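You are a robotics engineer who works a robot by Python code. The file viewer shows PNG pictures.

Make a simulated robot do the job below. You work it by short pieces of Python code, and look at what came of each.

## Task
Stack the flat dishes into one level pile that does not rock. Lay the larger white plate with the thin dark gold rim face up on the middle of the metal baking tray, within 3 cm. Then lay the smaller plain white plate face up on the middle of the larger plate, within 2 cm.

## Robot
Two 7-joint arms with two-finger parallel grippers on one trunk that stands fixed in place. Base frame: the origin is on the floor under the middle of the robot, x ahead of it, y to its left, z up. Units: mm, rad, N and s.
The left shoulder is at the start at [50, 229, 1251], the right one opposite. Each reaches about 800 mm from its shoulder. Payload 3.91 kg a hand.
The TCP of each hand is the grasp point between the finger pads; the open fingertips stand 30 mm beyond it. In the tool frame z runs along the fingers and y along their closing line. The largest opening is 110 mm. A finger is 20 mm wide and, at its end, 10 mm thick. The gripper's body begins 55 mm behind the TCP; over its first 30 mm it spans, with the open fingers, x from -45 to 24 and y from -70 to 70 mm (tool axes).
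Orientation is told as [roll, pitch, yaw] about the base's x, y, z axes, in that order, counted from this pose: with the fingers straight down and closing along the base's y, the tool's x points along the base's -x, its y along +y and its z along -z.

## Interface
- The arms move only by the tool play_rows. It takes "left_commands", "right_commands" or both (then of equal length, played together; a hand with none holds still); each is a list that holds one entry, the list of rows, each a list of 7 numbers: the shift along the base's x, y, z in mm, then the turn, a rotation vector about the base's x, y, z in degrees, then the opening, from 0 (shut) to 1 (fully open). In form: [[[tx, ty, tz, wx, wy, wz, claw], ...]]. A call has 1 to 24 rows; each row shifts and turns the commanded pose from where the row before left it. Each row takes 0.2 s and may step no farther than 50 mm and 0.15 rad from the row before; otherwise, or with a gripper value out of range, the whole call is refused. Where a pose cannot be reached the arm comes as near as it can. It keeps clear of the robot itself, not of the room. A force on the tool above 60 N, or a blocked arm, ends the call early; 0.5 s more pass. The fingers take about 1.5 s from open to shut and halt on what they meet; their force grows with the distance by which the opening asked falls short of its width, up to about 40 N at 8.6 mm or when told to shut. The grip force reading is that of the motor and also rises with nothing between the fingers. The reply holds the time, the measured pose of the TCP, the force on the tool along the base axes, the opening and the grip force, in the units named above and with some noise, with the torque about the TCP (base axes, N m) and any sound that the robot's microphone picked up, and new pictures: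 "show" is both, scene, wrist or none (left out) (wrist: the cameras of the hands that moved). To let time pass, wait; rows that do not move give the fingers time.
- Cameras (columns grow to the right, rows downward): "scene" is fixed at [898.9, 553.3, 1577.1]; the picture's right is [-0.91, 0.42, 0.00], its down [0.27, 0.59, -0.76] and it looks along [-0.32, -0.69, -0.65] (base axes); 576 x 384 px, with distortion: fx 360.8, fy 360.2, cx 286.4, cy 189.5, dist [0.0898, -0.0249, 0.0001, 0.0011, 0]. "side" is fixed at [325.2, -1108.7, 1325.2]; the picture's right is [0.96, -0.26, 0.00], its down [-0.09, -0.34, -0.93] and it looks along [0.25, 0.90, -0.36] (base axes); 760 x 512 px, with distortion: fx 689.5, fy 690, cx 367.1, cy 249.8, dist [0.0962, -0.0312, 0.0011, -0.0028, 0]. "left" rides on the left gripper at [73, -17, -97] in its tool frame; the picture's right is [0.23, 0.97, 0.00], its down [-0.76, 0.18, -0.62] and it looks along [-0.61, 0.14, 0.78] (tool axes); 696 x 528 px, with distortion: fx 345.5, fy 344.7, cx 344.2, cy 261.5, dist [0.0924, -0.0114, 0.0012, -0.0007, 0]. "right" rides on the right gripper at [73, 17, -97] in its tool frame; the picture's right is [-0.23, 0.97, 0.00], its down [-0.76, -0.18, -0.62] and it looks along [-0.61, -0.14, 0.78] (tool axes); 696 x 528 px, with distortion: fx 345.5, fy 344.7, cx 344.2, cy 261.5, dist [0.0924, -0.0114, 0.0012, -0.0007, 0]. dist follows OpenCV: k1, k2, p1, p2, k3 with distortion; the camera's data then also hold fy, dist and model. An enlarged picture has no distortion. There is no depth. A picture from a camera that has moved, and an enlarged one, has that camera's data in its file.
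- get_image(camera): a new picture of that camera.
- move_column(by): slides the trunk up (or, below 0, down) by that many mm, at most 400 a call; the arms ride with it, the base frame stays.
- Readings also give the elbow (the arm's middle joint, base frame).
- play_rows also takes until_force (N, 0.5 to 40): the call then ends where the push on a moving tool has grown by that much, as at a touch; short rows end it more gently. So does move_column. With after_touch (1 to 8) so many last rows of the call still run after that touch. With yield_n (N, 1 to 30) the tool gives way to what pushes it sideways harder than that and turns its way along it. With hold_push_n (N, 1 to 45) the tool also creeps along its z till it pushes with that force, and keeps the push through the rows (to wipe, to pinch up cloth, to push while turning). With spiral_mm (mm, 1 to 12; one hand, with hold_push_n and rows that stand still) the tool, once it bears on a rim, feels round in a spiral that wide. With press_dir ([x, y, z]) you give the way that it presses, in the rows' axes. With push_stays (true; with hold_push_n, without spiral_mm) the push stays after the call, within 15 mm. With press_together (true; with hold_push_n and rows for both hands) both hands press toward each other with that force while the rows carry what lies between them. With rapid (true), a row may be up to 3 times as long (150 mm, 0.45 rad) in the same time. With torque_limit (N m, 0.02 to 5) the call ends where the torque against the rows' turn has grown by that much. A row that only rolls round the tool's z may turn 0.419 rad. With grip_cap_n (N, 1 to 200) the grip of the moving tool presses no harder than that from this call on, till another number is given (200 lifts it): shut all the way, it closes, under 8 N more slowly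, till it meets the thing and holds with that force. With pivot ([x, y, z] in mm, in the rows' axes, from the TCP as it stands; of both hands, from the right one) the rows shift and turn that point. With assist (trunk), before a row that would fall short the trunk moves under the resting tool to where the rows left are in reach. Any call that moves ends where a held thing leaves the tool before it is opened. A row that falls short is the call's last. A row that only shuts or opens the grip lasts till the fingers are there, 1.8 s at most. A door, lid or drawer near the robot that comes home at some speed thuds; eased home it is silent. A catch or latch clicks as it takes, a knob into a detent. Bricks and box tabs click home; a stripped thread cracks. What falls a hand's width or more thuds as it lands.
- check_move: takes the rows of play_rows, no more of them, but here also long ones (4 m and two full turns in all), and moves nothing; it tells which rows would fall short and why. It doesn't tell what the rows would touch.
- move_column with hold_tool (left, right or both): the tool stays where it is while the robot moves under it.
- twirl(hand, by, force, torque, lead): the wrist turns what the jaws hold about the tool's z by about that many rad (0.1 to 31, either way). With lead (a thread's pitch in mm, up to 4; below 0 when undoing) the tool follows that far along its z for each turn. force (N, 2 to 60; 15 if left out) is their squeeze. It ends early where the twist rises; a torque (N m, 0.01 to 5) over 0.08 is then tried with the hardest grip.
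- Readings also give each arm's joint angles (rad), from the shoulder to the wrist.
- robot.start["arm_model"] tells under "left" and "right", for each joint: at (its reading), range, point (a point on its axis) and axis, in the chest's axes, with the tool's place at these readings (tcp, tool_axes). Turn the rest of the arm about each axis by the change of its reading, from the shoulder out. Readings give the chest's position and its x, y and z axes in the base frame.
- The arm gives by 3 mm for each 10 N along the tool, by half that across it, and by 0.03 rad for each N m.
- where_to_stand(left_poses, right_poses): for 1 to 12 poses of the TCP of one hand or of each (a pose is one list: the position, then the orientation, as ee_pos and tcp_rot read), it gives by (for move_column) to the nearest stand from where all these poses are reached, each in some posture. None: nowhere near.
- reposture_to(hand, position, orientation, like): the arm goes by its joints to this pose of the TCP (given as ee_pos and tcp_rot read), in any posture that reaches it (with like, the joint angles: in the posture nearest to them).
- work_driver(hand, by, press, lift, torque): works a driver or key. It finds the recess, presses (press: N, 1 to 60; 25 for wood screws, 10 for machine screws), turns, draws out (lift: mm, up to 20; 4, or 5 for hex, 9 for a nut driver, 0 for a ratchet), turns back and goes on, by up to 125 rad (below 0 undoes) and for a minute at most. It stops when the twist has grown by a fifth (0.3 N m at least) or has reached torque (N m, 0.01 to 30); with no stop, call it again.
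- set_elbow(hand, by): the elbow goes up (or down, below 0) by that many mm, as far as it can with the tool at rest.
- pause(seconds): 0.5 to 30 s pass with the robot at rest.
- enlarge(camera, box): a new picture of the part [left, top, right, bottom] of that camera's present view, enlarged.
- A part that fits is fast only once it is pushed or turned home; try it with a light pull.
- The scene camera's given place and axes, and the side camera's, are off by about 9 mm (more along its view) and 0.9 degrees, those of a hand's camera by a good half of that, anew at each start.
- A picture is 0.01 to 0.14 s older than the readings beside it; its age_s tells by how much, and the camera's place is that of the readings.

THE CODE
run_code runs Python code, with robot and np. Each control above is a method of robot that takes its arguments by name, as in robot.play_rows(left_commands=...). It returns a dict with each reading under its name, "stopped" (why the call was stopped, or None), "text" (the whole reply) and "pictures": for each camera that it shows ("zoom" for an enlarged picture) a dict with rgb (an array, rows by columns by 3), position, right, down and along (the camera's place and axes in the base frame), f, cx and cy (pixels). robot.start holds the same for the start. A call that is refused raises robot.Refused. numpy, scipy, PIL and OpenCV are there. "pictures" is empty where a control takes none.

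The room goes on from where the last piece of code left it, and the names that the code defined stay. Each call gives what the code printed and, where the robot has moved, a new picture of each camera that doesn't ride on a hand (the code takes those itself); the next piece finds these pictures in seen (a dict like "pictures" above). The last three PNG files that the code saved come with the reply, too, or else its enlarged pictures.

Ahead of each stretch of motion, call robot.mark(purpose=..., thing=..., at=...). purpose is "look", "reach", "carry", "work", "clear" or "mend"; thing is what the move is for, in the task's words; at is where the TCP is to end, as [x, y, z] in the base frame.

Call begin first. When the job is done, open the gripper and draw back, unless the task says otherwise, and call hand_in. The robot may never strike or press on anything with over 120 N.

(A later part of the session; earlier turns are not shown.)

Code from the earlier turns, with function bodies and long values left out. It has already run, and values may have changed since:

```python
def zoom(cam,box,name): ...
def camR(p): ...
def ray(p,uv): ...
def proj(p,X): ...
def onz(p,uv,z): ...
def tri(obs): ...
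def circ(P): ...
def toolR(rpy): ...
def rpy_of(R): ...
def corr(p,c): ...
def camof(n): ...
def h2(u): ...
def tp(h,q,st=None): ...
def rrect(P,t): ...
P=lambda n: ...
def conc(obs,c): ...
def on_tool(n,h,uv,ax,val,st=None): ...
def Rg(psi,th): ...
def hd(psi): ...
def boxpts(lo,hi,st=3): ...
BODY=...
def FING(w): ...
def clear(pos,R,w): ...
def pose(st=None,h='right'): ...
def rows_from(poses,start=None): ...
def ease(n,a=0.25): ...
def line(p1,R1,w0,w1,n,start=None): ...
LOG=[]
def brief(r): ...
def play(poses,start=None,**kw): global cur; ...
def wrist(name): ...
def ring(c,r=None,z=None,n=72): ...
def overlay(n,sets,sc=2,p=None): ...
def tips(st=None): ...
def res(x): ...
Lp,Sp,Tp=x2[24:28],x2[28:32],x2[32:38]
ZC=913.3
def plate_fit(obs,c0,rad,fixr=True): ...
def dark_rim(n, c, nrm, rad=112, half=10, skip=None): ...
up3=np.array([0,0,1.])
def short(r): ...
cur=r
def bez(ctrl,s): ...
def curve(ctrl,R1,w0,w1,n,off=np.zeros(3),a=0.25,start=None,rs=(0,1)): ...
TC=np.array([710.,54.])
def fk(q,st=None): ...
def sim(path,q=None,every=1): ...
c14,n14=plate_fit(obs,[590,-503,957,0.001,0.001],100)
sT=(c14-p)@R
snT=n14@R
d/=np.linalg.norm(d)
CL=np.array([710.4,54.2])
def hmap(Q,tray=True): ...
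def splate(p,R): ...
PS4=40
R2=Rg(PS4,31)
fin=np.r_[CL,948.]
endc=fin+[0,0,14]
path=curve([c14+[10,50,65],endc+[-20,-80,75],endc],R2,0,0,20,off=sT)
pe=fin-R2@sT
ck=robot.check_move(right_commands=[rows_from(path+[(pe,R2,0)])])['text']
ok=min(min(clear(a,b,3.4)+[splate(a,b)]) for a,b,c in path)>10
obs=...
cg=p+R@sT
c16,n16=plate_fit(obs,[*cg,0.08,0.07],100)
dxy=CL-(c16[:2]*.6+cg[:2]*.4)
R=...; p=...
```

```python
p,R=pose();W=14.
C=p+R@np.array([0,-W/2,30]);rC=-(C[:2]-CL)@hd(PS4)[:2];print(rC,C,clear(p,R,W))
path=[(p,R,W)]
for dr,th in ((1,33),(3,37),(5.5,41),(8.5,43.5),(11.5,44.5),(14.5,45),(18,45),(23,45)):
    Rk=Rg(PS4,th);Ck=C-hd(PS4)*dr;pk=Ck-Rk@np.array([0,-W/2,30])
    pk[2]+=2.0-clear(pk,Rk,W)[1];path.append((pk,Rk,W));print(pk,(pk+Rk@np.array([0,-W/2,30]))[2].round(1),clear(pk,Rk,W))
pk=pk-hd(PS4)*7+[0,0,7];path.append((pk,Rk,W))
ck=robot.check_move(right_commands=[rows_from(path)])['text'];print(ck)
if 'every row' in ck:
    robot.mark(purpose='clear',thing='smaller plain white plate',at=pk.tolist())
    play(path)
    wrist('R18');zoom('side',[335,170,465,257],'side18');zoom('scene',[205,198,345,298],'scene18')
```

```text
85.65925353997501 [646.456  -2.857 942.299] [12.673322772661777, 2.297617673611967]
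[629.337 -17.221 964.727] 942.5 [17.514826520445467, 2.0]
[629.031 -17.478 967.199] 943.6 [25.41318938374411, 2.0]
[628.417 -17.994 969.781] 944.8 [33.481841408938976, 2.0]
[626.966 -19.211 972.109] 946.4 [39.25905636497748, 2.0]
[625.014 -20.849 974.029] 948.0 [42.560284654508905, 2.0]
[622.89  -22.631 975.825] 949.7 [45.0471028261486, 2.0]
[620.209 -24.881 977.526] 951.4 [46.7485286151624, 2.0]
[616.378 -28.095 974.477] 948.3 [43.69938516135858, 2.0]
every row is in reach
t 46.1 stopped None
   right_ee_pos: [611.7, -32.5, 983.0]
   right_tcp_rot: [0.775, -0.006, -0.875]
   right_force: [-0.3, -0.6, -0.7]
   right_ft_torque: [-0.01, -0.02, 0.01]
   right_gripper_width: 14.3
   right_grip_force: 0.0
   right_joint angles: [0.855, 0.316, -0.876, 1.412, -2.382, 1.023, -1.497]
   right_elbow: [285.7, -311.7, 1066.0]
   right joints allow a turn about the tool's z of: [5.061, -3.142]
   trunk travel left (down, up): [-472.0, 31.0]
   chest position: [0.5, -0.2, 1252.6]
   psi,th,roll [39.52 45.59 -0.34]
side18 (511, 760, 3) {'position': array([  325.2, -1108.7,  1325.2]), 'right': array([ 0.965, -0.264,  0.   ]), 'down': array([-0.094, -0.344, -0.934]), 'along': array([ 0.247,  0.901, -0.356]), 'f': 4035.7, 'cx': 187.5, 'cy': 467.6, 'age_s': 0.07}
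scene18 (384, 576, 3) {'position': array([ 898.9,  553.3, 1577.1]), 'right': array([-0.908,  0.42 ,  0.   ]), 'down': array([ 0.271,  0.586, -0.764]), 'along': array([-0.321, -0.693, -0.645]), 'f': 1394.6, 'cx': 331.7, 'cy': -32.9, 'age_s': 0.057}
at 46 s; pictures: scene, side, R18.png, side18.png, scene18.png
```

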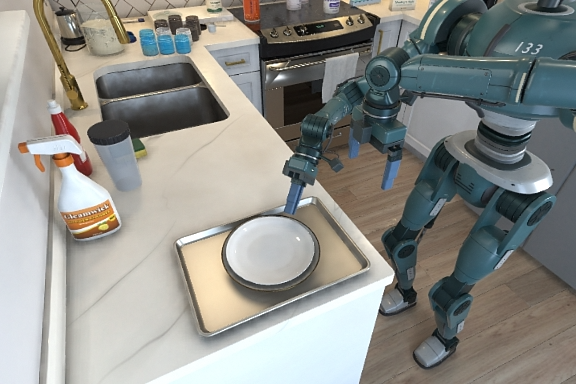

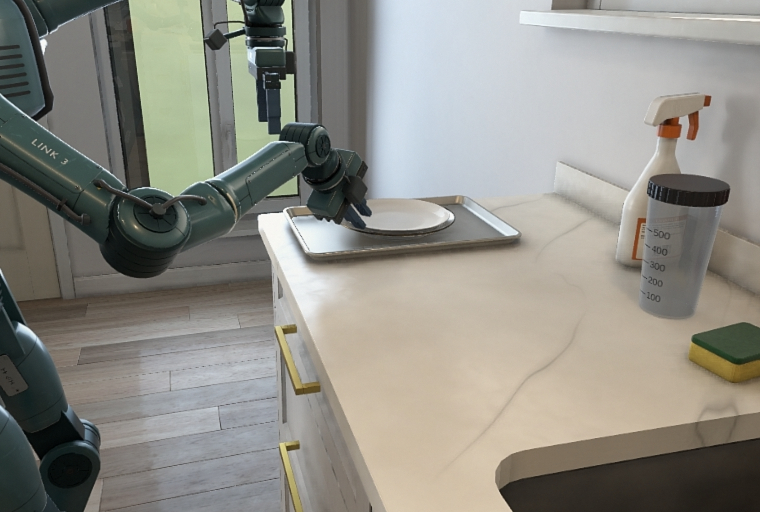

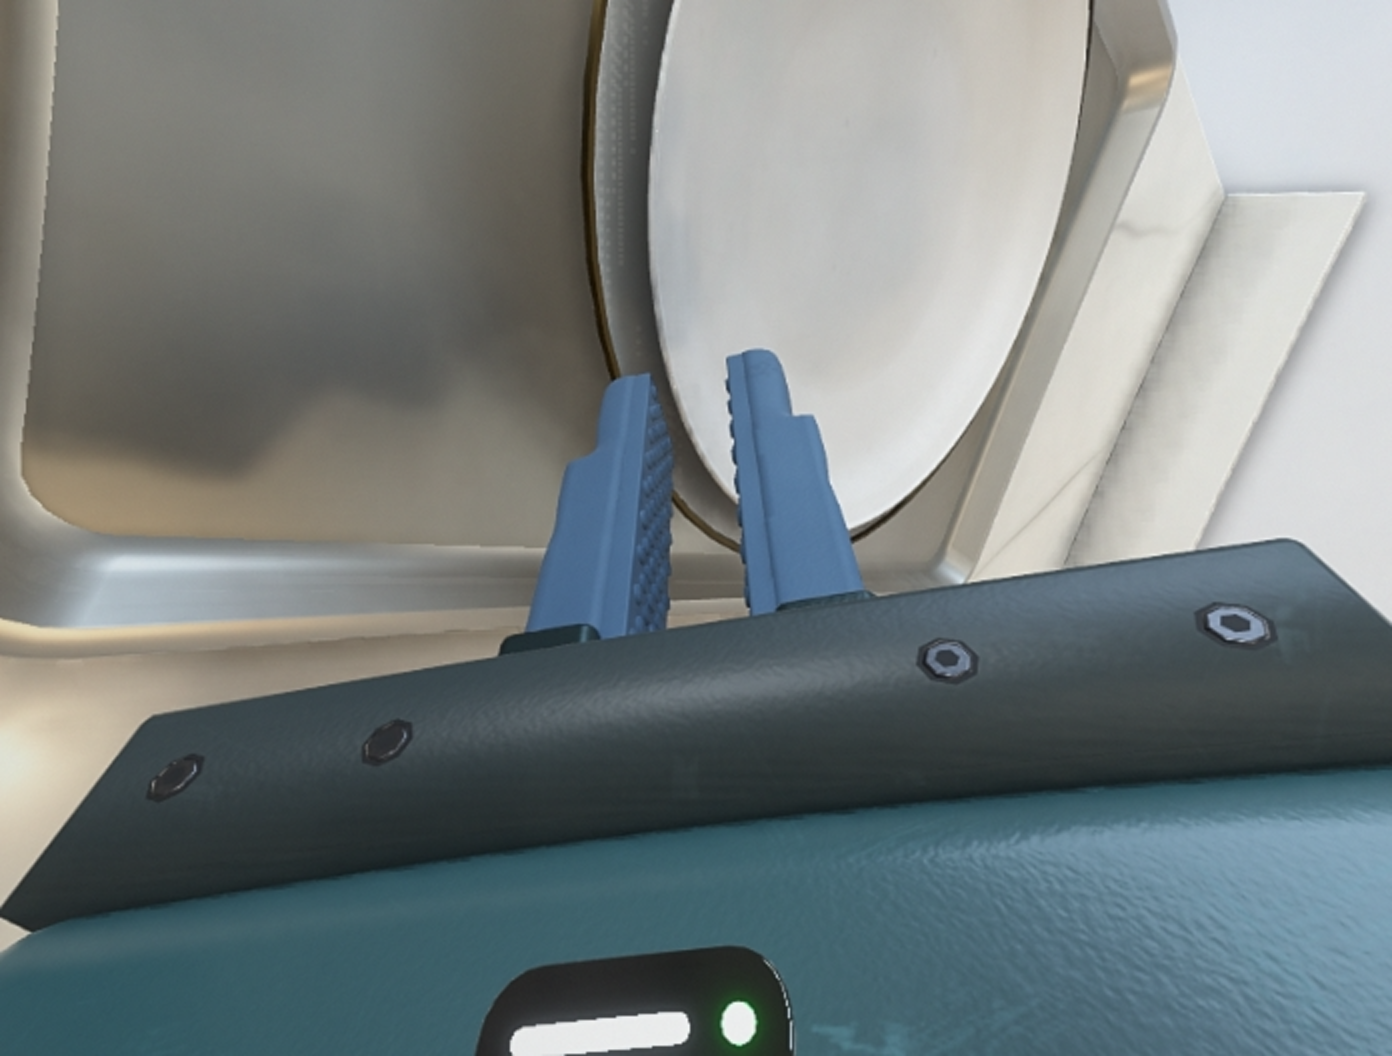

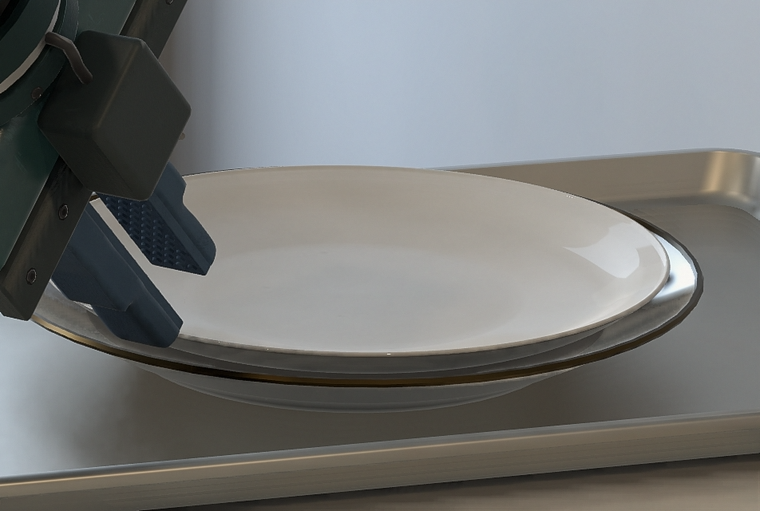

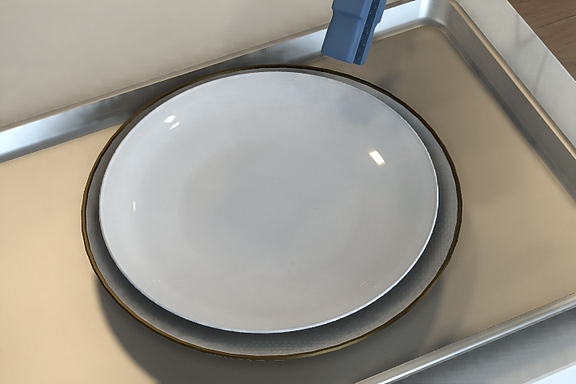

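```python
obsS=[('side18',[(190,175),(260,168),(340,165.5),(430,169),(520,181),(600,203),(650,230),(670,264),(655,293),(600,324),(500,347),(390,355),(280,352),(200,341)]),
('scene18',[(99,205),(108,163),(140,118),(190,86),(240,71),(290,70),(350,85),(400,115),(430,157),(439,200),(426,247),(390,291),(335,322),(265,334),(205,326),(155,303),(115,262)])]
obsL=[('side18',[(40,321),(100,346),(200,371),(320,382),(440,379),(560,364),(640,338),(690,305),(700,278),(685,250),(640,220)]),
('scene18',dark_rim('scene18',np.r_[705.5,49,941.5],up3,half=6))]
cS,nS=plate_fit(obsS,[706,50,943,0.001,0.001],100)
cL,nL=plate_fit(obsL,[706,50,941,0.001,0.001],112)
print('large off tray',np.linalg.norm(cL[:2]-TC),'small off large',np.linalg.norm(cS[:2]-cL[:2]))
p,R=pose();end=np.array([500.,-190,1090])
path=curve([p+[-25,-35,45],end],Rg(20,50),14,110,10)
path=[(a,b,w) for (a,b,c),w in zip(path,[14,24,38,52,66,80,94,108,110,110])]
from scipy.spatial import cKDTree
pl,Rl=pose(cur,'left');LH=np.r_[BODY*[1,-1,1],FING(110),FING(110)*[1,-1,1]]@Rl.T+pl;kd=cKDTree(LH)
dl=[kd.query(BODY@b.T+a)[0].min() for a,b,w in path];cl=[min(clear(a,b,w)) for a,b,w in path];print(np.round(dl),np.round(cl))
ck=robot.check_move(right_commands=[rows_from(path)])['text'];print(ck)
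if 'every row' in ck and min(dl)>10 and min(cl)>5 and nS[2]>np.cos(np.radians(1.5)) and np.linalg.norm(cS[:2]-cL[:2])<8:
    robot.mark(purpose='clear',thing='smaller plain white plate',at=end.tolist())
    play(path)
    zoom('side',[325,170,465,264],'side19');zoom('scene',[160,185,400,345],'scene19')
```

```text
centre [705.683  48.561 947.121] tilt 0.3 toward 136.0 rms 0.35
centre [704.977  50.567 942.711] tilt 0.8 toward -89.0 rms 0.64
large off tray 6.083894975959101 small off large 2.127144909773197
[ 12.  11.  17.  27.  40.  58.  77.  96. 109. 113.] [ 37.  46.  52.  54.  80.  88.  96. 103. 110. 112.]
every row is in reach
t 48.5 stopped None
   right_ee_pos: [499.1, -188.7, 1088.5]
   right_tcp_rot: [0.698, 0.005, -1.213]
   right_force: [-0.3, -1.0, -0.3]
   right_ft_torque: [0.04, 0.0, 0.01]
   right_gripper_width: 110.1
   right_grip_force: 0.1
   right_joint angles: [0.75, 0.789, -0.621, 2.114, -2.307, 1.475, -1.044]
   right_elbow: [218.6, -441.1, 1096.7]
   right joints allow a turn about the tool's z of: [4.712, -2.094]
   trunk travel left (down, up): [-472.0, 31.0]
   chest position: [0.5, -0.3, 1252.0]
   psi,th,roll [20.84 50.01  0.29]
side19 (511, 760, 3) {'position': array([  325.2, -1108.7,  1325.2]), 'right': array([ 0.965, -0.264,  0.   ]), 'down': array([-0.094, -0.344, -0.934]), 'along': array([ 0.247,  0.901, -0.356]), 'f': 3746.3, 'cx': 228.5, 'cy': 433.3, 'age_s': 0.08}
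scene19 (384, 576, 3) {'position': array([ 898.9,  553.3, 1577.1]), 'right': array([-0.908,  0.42 ,  0.   ]), 'down': array([ 0.271,  0.586, -0.764]), 'along': array([-0.321, -0.693, -0.645]), 'f': 874.3, 'cx': 303.3, 'cy': 11.6, 'age_s': 0.066}
at 49 s; pictures: scene, side, side19.png, scene19.png
```

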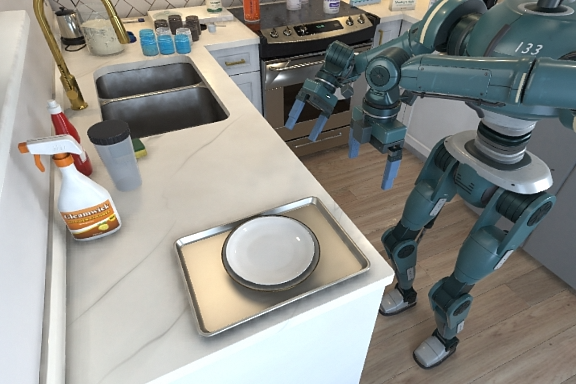

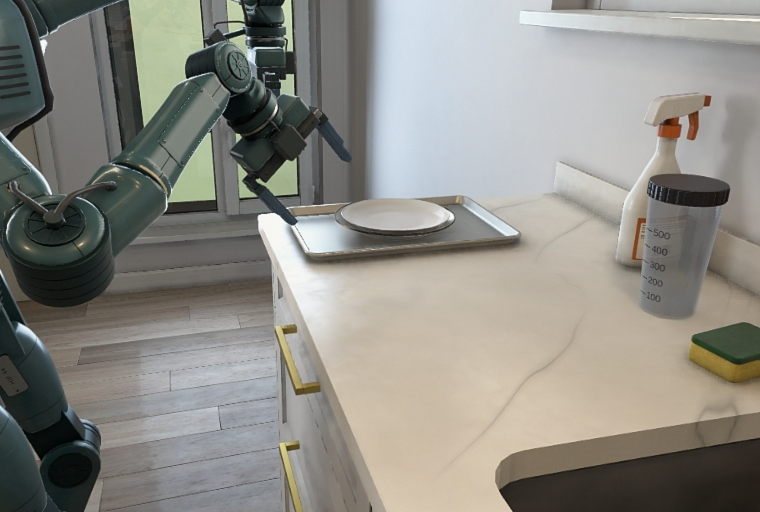

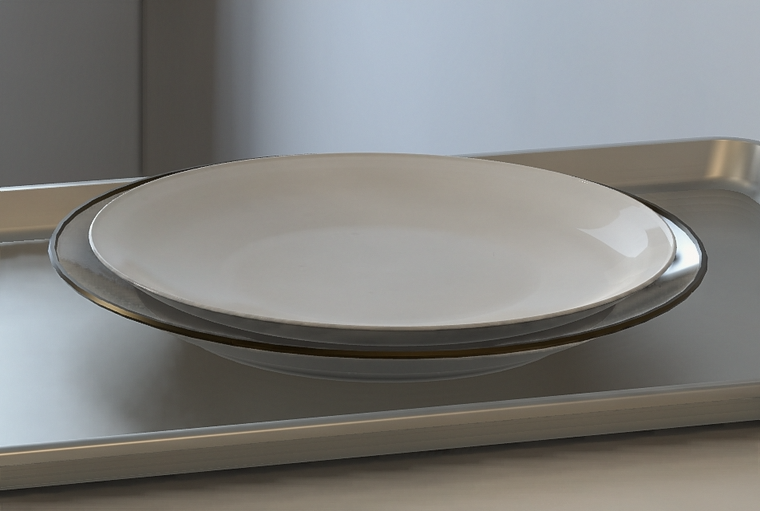

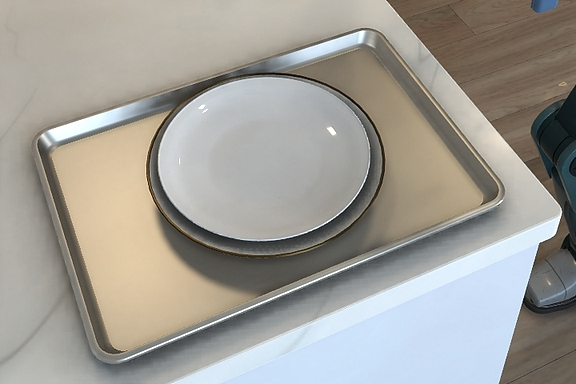

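```python
oS=[('side19',[(88,235),(103,207),(160,178),(250,159),(350,152.5),(460,157),(560,174),(630,196),(668,223),(677,247),(655,279),(580,309),(480,325),(390,329),(280,324),(190,305),(120,276)]),
('scene19',[(157,163),(167,123),(200,92),(265,76),(320,87),(355,113),(371,155),(360,192),(325,225),(260,241),(205,229),(170,199)])]
cS2,_=plate_fit(oS,[*cS,0.001,0.001],100)
oL=[('side19',[(51,247),(68,217),(120,188),(680,221),(705,258),(680,297),(600,331),(500,349),(400,354),(290,350),(190,333),(100,302)]),('scene19',dark_rim('scene19',cL,up3,half=4))]
cL2,_=plate_fit(oL,[*cL,0.001,0.001],112)
print(np.linalg.norm(cL2[:2]-TC),np.linalg.norm(cS2[:2]-cL2[:2]))
print([l for r in LOG for l in r['text'].split('\n') if 'sound' in l.lower() or 'thud' in l.lower()])
```

```text
centre [705.378  48.117 947.251] tilt 0.3 toward 144.0 rms 0.46
centre [704.961  50.025 942.392] tilt 0.5 toward -102.0 rms 0.6
6.418146167556048 1.953991023933108
[]
at 49 s; pictures: none, as the robot has not moved
```

Request:
hand_in()

```text
Handed in.
```

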